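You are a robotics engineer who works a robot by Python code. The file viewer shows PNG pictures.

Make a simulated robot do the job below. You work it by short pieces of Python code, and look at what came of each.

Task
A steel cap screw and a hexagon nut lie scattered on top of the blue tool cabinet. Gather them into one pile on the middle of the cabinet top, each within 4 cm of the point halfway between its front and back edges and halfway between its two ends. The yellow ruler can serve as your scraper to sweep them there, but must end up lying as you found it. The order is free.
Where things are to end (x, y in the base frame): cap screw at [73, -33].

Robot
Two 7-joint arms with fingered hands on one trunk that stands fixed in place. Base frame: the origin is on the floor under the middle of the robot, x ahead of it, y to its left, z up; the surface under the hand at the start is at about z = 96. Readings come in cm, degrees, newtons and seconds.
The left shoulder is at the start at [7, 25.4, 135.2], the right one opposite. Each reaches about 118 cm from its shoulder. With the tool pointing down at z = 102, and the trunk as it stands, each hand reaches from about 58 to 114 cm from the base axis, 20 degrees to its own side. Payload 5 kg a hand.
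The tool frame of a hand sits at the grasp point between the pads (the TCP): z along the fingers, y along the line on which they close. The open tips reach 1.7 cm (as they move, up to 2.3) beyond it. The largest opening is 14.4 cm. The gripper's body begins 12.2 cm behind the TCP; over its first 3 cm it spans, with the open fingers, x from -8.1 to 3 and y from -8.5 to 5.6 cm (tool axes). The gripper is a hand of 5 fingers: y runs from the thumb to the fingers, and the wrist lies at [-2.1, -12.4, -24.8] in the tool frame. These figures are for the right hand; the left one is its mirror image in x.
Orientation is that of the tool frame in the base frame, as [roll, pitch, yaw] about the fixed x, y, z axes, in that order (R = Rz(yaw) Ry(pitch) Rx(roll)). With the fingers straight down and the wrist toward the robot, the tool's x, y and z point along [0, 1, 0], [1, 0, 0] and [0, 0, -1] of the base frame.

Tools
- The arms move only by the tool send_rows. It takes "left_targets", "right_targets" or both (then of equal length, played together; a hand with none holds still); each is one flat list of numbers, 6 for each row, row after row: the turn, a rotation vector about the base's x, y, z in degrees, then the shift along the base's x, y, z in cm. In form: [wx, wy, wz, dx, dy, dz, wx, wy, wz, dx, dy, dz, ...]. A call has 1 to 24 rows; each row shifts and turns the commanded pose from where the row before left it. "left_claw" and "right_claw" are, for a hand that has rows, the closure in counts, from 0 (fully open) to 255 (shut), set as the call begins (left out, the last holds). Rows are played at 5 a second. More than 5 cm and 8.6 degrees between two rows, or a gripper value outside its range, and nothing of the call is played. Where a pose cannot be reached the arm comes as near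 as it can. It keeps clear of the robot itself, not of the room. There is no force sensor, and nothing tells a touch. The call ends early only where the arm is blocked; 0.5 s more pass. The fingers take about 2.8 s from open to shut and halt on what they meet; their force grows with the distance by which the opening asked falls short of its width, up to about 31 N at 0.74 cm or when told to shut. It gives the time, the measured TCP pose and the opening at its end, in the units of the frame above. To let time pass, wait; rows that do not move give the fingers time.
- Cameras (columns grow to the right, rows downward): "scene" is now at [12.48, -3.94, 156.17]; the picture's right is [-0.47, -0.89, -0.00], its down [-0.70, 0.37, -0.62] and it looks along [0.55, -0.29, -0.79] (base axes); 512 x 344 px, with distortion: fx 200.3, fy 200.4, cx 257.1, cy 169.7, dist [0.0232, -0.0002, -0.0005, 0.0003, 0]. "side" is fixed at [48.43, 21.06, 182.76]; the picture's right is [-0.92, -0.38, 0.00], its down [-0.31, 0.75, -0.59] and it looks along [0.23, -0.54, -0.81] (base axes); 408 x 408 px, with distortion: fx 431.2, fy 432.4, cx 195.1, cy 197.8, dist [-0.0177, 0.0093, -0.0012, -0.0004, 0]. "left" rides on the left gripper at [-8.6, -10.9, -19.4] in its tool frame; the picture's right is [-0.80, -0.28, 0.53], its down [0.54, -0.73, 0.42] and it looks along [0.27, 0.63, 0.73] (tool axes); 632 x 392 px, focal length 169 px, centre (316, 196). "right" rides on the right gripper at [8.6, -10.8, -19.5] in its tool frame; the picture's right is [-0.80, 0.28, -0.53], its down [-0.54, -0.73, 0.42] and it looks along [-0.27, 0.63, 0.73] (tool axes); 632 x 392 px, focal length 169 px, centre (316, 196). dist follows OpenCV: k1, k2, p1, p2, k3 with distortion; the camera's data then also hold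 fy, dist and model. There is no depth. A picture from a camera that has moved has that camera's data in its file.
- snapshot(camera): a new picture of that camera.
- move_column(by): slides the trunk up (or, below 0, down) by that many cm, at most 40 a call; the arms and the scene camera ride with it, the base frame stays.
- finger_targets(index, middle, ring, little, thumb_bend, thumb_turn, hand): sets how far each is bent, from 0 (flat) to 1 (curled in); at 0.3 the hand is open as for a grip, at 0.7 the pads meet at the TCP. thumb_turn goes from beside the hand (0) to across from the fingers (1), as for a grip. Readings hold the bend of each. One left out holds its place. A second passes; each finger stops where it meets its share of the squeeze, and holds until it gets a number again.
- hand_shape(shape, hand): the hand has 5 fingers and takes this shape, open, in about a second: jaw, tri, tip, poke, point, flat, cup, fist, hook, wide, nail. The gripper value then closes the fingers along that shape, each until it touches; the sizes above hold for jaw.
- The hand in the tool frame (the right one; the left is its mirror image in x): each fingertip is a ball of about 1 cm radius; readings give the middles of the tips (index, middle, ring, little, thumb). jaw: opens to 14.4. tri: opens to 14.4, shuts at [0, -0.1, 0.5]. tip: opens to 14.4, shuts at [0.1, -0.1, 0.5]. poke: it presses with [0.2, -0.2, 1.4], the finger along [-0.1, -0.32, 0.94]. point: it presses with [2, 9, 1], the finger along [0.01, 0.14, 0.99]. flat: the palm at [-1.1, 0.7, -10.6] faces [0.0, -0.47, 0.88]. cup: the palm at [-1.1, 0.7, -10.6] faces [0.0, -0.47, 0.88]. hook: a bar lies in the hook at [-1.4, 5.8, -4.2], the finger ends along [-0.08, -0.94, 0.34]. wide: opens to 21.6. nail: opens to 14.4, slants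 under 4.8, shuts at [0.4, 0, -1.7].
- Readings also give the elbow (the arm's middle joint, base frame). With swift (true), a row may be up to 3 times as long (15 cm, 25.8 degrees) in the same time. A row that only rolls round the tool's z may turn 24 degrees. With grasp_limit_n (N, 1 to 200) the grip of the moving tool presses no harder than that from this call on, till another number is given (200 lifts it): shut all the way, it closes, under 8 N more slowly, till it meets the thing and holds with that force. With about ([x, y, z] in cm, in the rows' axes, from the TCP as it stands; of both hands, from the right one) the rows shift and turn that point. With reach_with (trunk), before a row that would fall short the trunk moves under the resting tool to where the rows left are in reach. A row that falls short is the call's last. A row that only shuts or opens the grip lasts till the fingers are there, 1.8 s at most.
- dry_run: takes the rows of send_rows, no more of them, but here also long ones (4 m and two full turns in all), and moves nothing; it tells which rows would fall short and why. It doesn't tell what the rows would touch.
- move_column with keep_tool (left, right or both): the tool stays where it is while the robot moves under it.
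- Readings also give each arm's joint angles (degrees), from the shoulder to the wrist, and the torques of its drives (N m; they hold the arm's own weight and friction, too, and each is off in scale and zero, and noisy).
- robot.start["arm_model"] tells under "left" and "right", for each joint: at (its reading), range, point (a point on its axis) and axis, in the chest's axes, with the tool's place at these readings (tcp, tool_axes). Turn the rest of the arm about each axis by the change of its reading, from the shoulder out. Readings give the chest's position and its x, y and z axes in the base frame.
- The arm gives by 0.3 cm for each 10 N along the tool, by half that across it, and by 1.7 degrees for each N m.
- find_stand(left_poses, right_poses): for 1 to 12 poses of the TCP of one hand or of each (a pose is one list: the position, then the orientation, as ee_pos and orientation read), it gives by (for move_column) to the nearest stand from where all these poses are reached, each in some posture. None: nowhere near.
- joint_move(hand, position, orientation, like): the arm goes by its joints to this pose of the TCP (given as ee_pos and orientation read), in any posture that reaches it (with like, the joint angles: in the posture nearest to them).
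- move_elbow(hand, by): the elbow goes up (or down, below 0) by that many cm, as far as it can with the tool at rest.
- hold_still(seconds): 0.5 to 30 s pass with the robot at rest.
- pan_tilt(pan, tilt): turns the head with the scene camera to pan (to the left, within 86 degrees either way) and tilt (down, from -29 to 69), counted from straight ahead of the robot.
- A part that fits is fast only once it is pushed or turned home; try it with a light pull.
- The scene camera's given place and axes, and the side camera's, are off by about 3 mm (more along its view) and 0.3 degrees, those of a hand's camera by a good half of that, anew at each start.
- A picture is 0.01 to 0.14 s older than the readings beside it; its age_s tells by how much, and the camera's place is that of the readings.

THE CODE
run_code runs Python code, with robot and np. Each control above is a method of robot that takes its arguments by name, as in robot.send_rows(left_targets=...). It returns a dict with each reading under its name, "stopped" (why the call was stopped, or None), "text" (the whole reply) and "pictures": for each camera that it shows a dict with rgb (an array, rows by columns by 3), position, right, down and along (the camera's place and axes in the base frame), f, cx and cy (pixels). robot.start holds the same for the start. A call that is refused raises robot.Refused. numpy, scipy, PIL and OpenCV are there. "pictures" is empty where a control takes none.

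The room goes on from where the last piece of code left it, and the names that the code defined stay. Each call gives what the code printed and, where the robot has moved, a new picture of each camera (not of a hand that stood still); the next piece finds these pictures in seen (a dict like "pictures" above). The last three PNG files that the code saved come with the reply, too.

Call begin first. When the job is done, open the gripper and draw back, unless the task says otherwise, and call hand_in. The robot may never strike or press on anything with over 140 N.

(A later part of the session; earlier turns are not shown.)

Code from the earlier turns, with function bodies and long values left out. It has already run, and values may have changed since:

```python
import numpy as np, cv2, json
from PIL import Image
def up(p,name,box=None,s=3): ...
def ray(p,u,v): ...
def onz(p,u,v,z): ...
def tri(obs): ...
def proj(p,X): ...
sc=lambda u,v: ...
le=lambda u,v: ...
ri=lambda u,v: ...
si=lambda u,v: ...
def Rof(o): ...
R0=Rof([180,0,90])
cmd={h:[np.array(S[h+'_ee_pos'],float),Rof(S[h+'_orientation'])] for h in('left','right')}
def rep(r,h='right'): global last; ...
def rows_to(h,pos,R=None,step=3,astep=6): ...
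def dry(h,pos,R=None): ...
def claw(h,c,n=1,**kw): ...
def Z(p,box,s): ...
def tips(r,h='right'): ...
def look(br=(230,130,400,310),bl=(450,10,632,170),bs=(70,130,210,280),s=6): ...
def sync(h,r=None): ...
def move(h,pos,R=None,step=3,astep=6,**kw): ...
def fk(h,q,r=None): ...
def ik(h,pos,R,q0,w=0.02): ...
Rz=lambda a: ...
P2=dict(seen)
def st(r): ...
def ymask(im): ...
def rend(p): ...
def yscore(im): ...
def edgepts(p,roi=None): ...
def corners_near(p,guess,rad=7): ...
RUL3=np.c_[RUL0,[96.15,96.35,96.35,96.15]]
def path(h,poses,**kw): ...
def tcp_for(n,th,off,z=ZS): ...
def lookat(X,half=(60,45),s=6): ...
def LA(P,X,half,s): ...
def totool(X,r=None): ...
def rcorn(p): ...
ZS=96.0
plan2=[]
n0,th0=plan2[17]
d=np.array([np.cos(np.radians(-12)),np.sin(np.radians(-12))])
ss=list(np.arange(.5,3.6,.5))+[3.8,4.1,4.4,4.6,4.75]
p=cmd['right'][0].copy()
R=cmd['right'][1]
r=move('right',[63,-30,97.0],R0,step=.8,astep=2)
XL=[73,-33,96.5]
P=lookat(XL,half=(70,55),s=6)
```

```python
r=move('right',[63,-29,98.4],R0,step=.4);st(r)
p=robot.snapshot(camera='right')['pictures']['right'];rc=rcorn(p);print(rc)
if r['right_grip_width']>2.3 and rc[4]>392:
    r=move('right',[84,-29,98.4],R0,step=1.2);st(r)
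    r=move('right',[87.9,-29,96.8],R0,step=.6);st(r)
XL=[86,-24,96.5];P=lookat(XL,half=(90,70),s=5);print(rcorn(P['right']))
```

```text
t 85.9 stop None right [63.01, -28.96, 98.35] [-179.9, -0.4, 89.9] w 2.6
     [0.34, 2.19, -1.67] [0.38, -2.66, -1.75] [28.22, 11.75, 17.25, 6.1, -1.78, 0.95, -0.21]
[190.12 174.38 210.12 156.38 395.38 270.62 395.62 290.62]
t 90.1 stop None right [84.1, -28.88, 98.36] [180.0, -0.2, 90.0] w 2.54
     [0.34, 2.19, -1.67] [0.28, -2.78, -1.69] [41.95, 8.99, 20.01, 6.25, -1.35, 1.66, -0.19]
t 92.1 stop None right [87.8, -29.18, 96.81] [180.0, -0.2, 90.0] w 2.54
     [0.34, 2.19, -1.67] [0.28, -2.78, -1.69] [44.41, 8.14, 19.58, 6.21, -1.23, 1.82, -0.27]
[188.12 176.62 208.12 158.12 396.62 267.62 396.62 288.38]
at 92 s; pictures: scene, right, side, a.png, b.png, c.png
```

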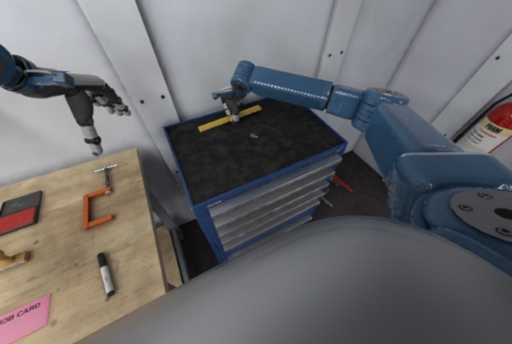

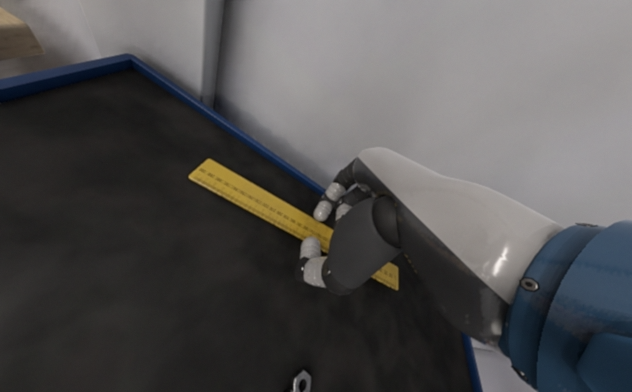

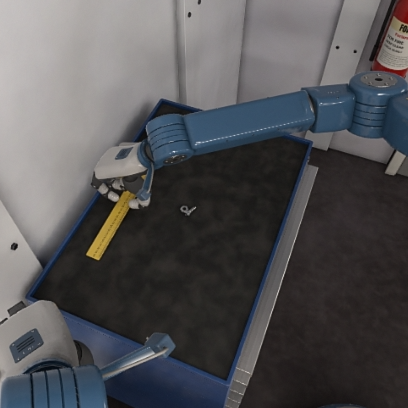

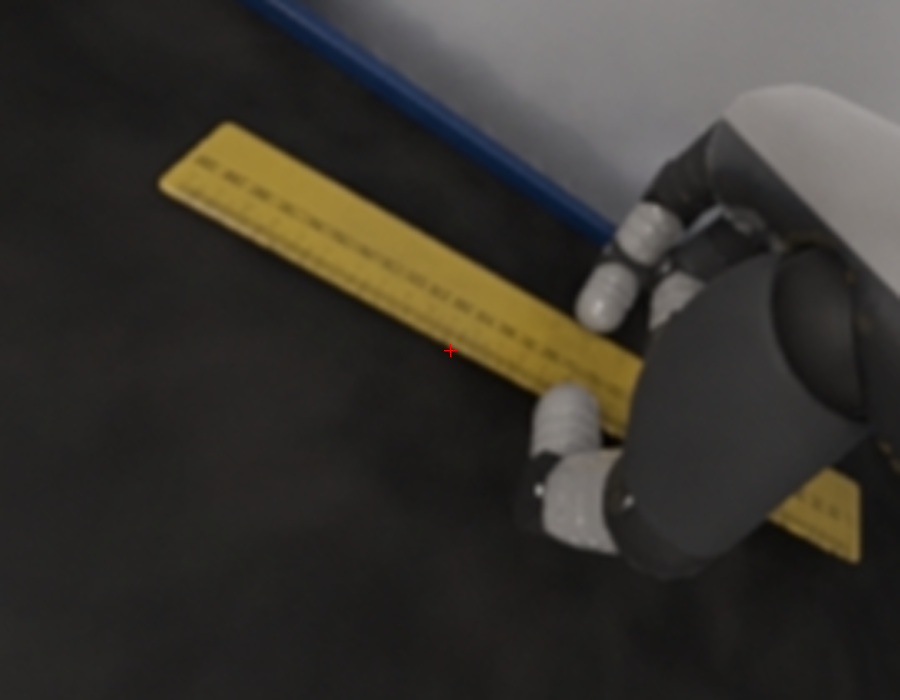

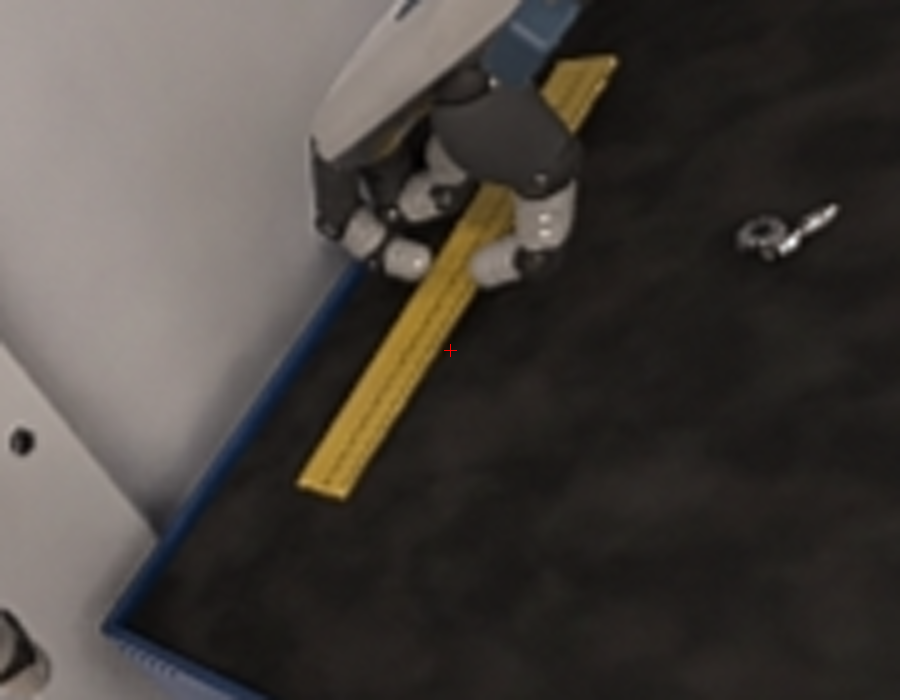

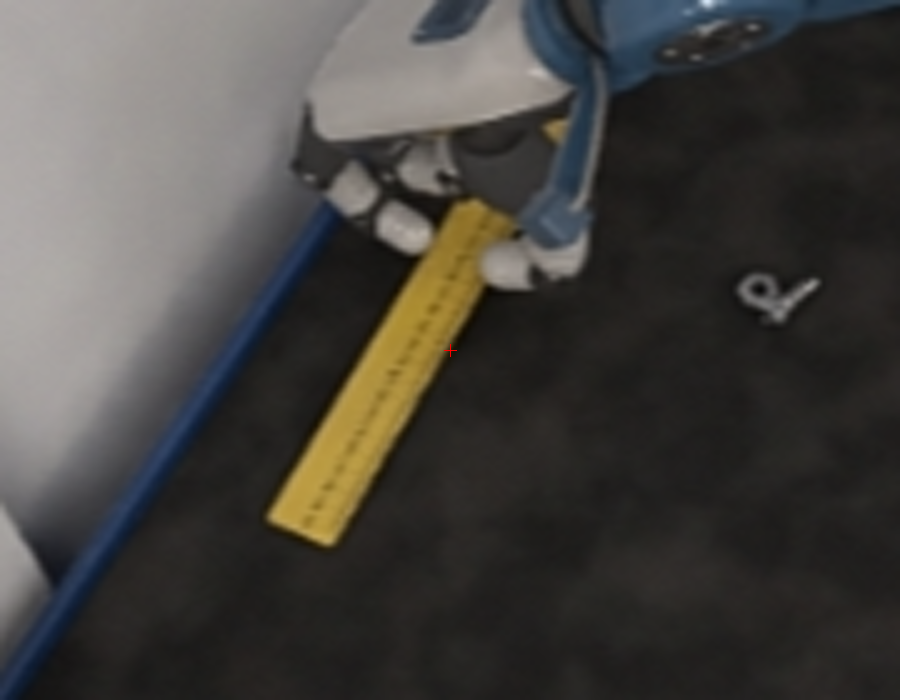

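```python
r=move('right',[88.1,-28.9,95.9],R0,step=.3);st(r)
r=move('right',[88.1,-28.9,95.55],R0,step=.2);st(r)
r=claw('right',200,3)
r=claw('right',176,3)
r=move('right',[88.1,-28.9,99],R0,step=.6);st(r)
XL=[86,-24,96.5];P=lookat(XL,half=(90,70),s=5)
```

```text
t 93.1 stop None right [88.06, -28.98, 95.83] [179.9, -0.2, 90.0] w 2.54
     [0.34, 2.19, -1.67] [0.28, -2.78, -1.69] [44.39, 7.94, 19.57, 6.37, -1.33, 1.81, -0.22]
t 93.7 stop None right [88.15, -28.89, 95.51] [179.9, -0.2, 90.0] w 2.54
     [0.34, 2.19, -1.67] [0.29, -2.63, -1.65] [44.84, 7.82, 19.29, 6.25, -1.25, 1.59, -0.23]
t 95.4 stop None right [88.13, -28.9, 95.49] [179.9, -0.2, 90.0] w 3.19
[[0.32, 2.57, -1.56], [-1.18, -0.64, -6.7], [-3.46, -1.0, -7.9], [-5.21, -1.13, -8.85], [0.25, -2.7, -1.86]] [0.71, 0.93, 0.95, 0.97, 0.48, 1.0]
t 96.6 stop None right [88.14, -28.9, 95.5] [179.9, -0.2, 90.0] w 4.1
[[0.12, 3.17, -1.71], [-1.18, -0.64, -6.7], [-3.61, -0.99, -7.81], [-5.08, -1.08, -8.78], [0.15, -3.29, -1.78]] [0.68, 0.93, 0.95, 0.96, 0.48, 1.0]
t 98.2 stop None right [88.05, -28.77, 98.99] [179.9, -0.1, 90.0] w 4.1
     [0.12, 3.17, -1.71] [0.15, -3.29, -1.78] [44.45, 7.97, 19.57, 6.47, -1.21, 1.68, -0.24]
at 98 s; pictures: scene, right, side, a.png, b.png, c.png
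```

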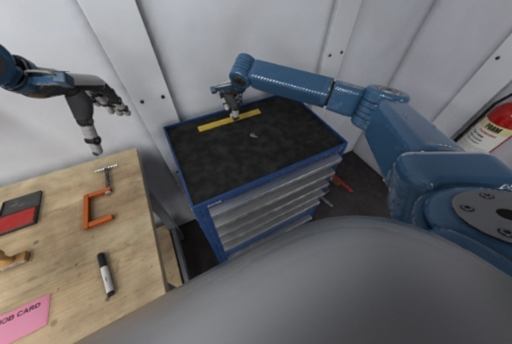

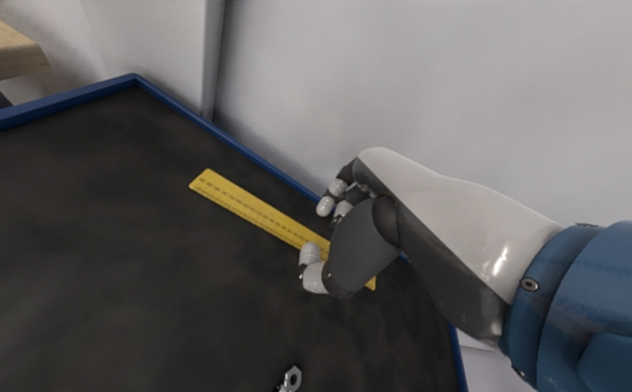

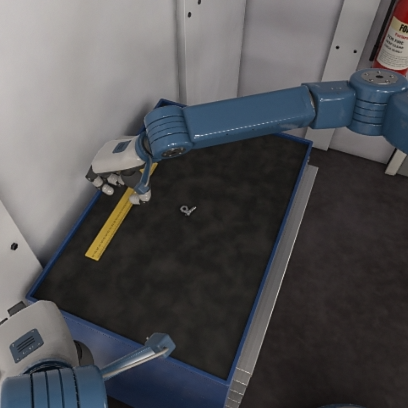

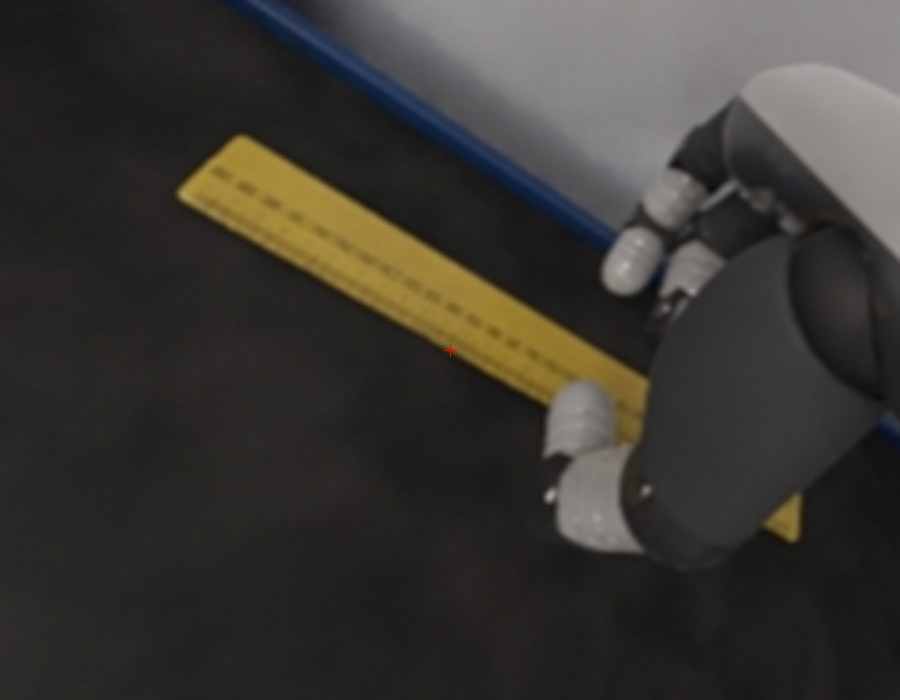

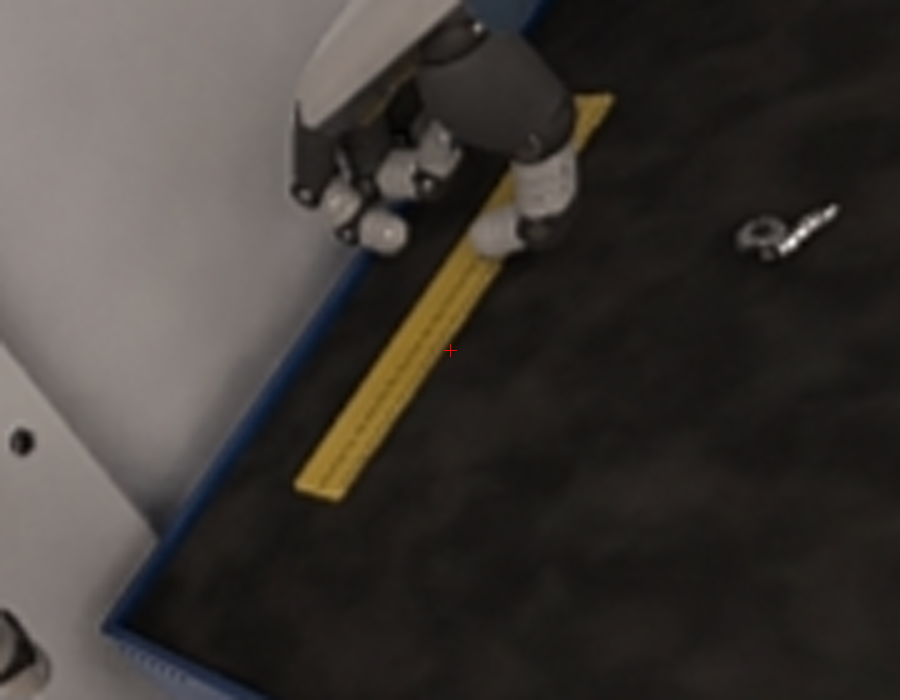

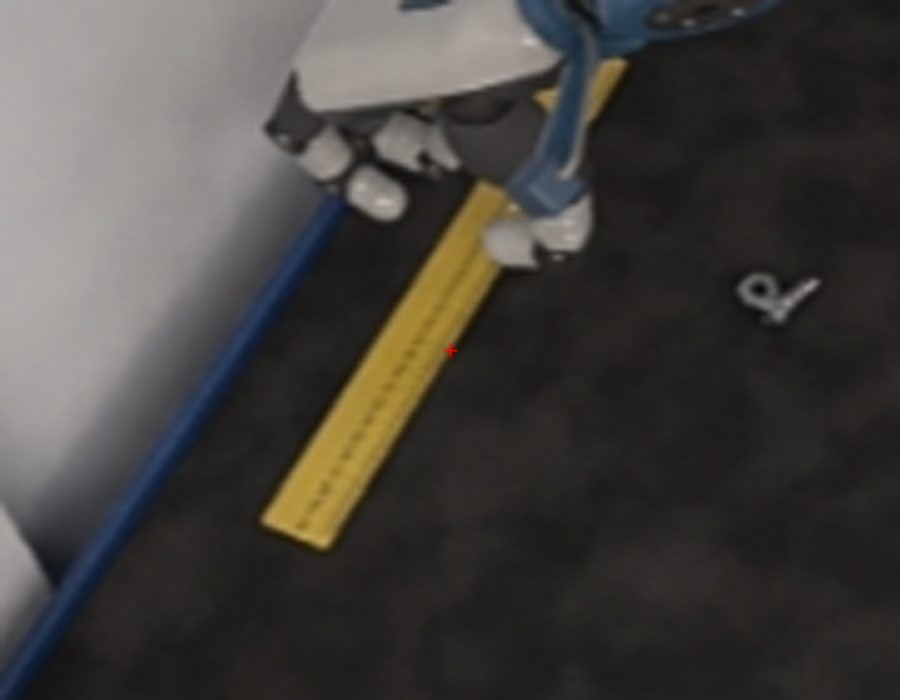

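```python
r=move('right',[85,-30,108],R0,step=2)
r=move('right',[64,-46,118],R0,step=3)
r=claw('right',0,3,grasp_limit_n=200)
r=robot.hold_still(seconds=2)
XL=[73,-33,96.5];P=lookat(XL,half=(40,30),s=10)
for nm,p in(('before',P2['side']),('after',P['side'])):
    C=corners_near(p,proj(p,RUL3));print(nm,[onz(p,*c,96.25)[:2] for c in C])
sceneP=robot.snapshot(camera='scene')['pictures']['scene']
im=np.hstack([P2['side']['rgb'][80:400,10:330],P['side']['rgb'][80:400,10:330]])
Image.fromarray(cv2.resize(im,None,fx=2,fy=2,interpolation=cv2.INTER_CUBIC)).save('b.png')
```

```text
t 99.6 stop None right [85.02, -29.94, 107.89] [179.8, -0.1, 89.9] w 4.1
t 102.0 stop None right [63.86, -45.95, 117.88] [179.8, 0.0, 90.0] w 4.08
t 107.5 stop None right [63.97, -45.97, 117.89] [-179.9, 0.0, 89.9] w 13.06
[[0.0, 8.13, 0.38], [-1.18, -0.64, -6.7], [-3.61, -0.99, -7.81], [-5.08, -1.08, -8.78], [-0.04, -8.18, 0.3]] [0.31, 0.93, 0.95, 0.96, 0.33, 0.97]
before [array([ 86.14, -12.72]), array([ 89.55, -12.88]), array([ 89.53, -43.65]), array([ 86.33, -43.57])]
after [array([ 86.31, -12.58]), array([ 89.5 , -12.69]), array([ 89.37, -43.63]), array([ 86.23, -43.52])]
at 110 s; pictures: scene, right, side, a.png, c.png, b.png
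```

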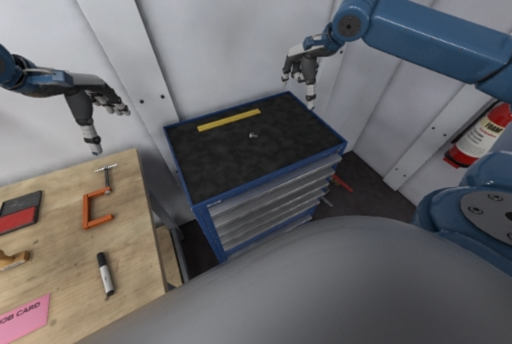

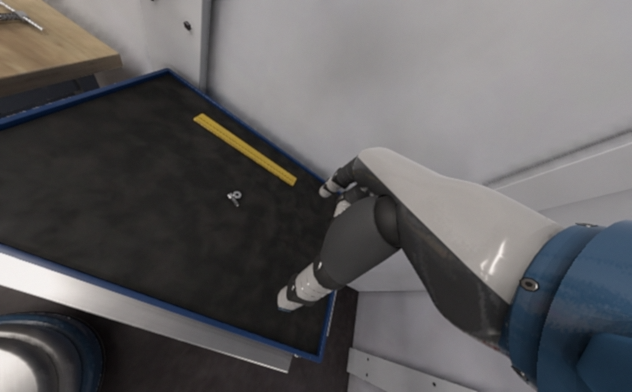

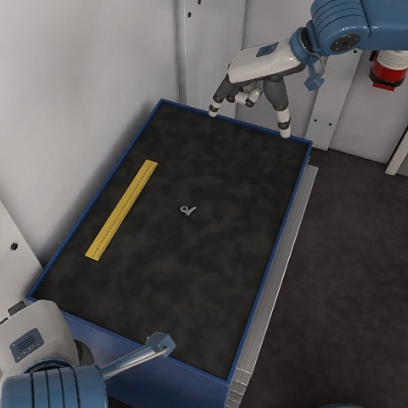

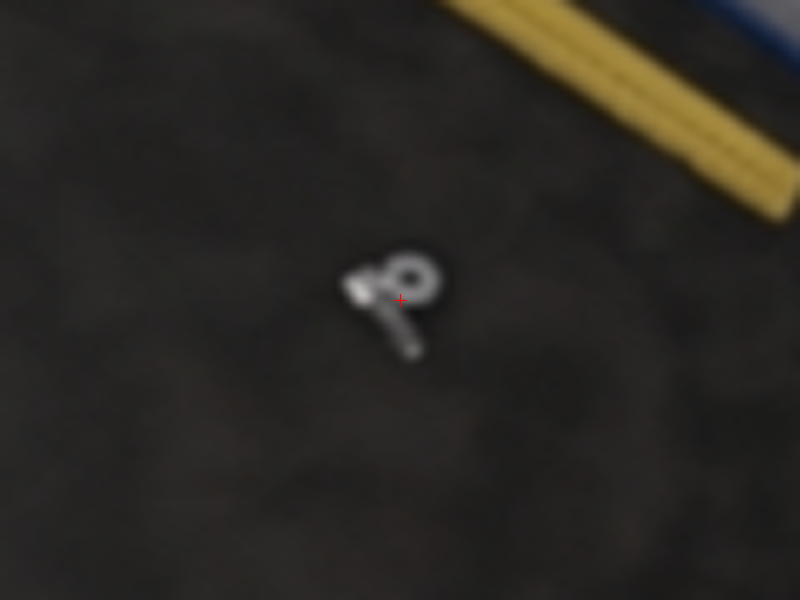

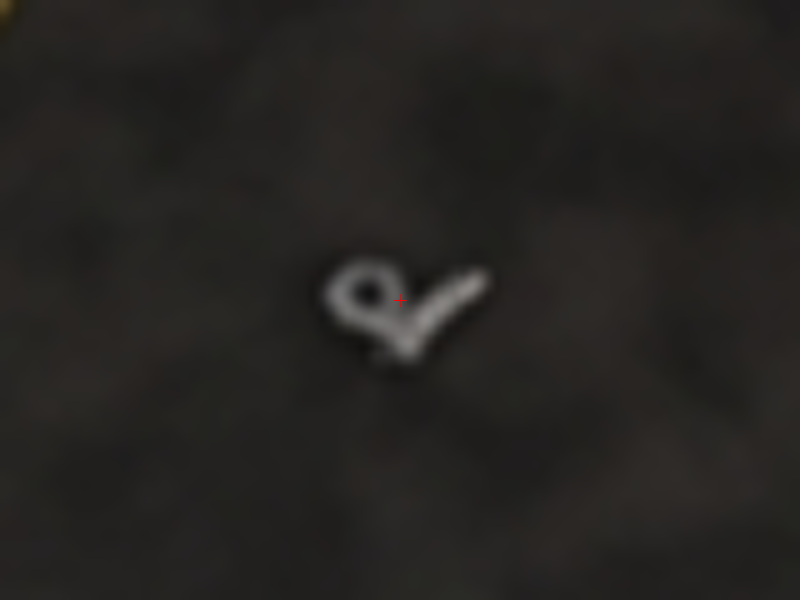

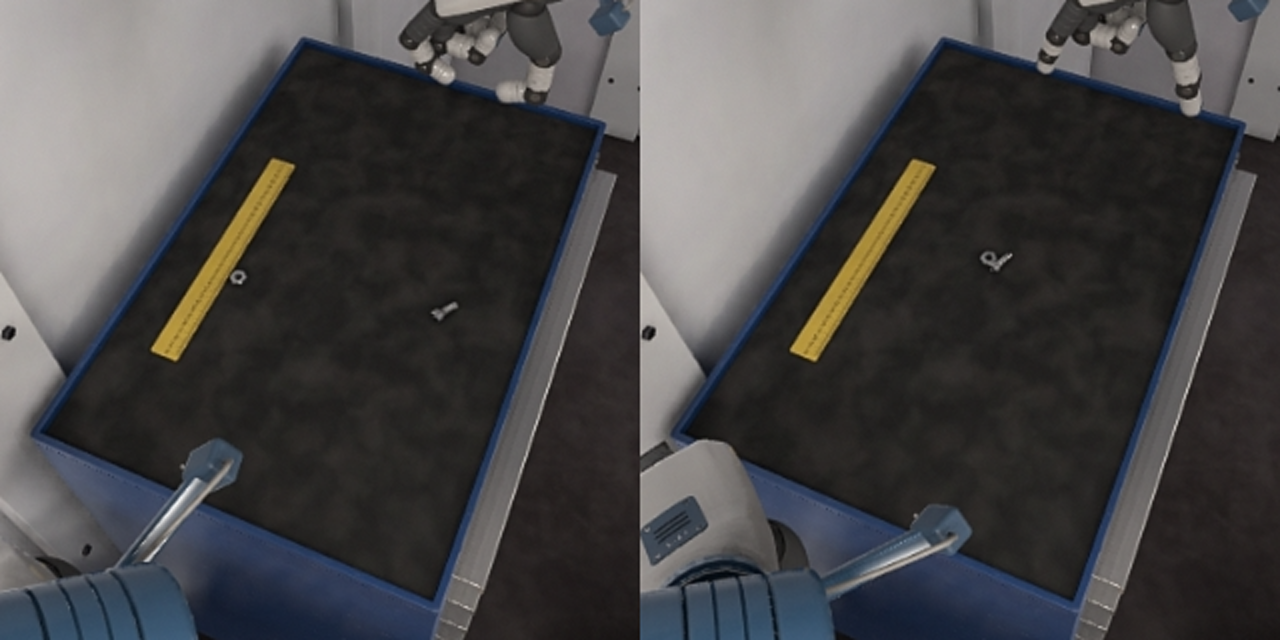

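```python
a,b,c=LA(P,XL,(40,30),10)
M=np.array([72.9,-33.3])
for nm,o in dict(nut=[a(410,279),c(367,294)],head=[a(361,287),c(400,345)],tip=[a(414,353),c(484,279)]).items():
    X,e=tri(o);print(nm,X,e,'from middle',round(np.linalg.norm(X[:2]-M),1))
```

```text
nut [ 73.82 -32.84  96.57] [0.05, 0.05] from middle 1.0
head [ 72.5  -31.73  96.67] [0.08, 0.08] from middle 1.6
tip [ 71.46 -34.48  96.37] [0.09, 0.09] from middle 1.9
at 110 s; pictures: none, as the robot has not moved
```

Request:
hand_in()

```text
Handed in.
```

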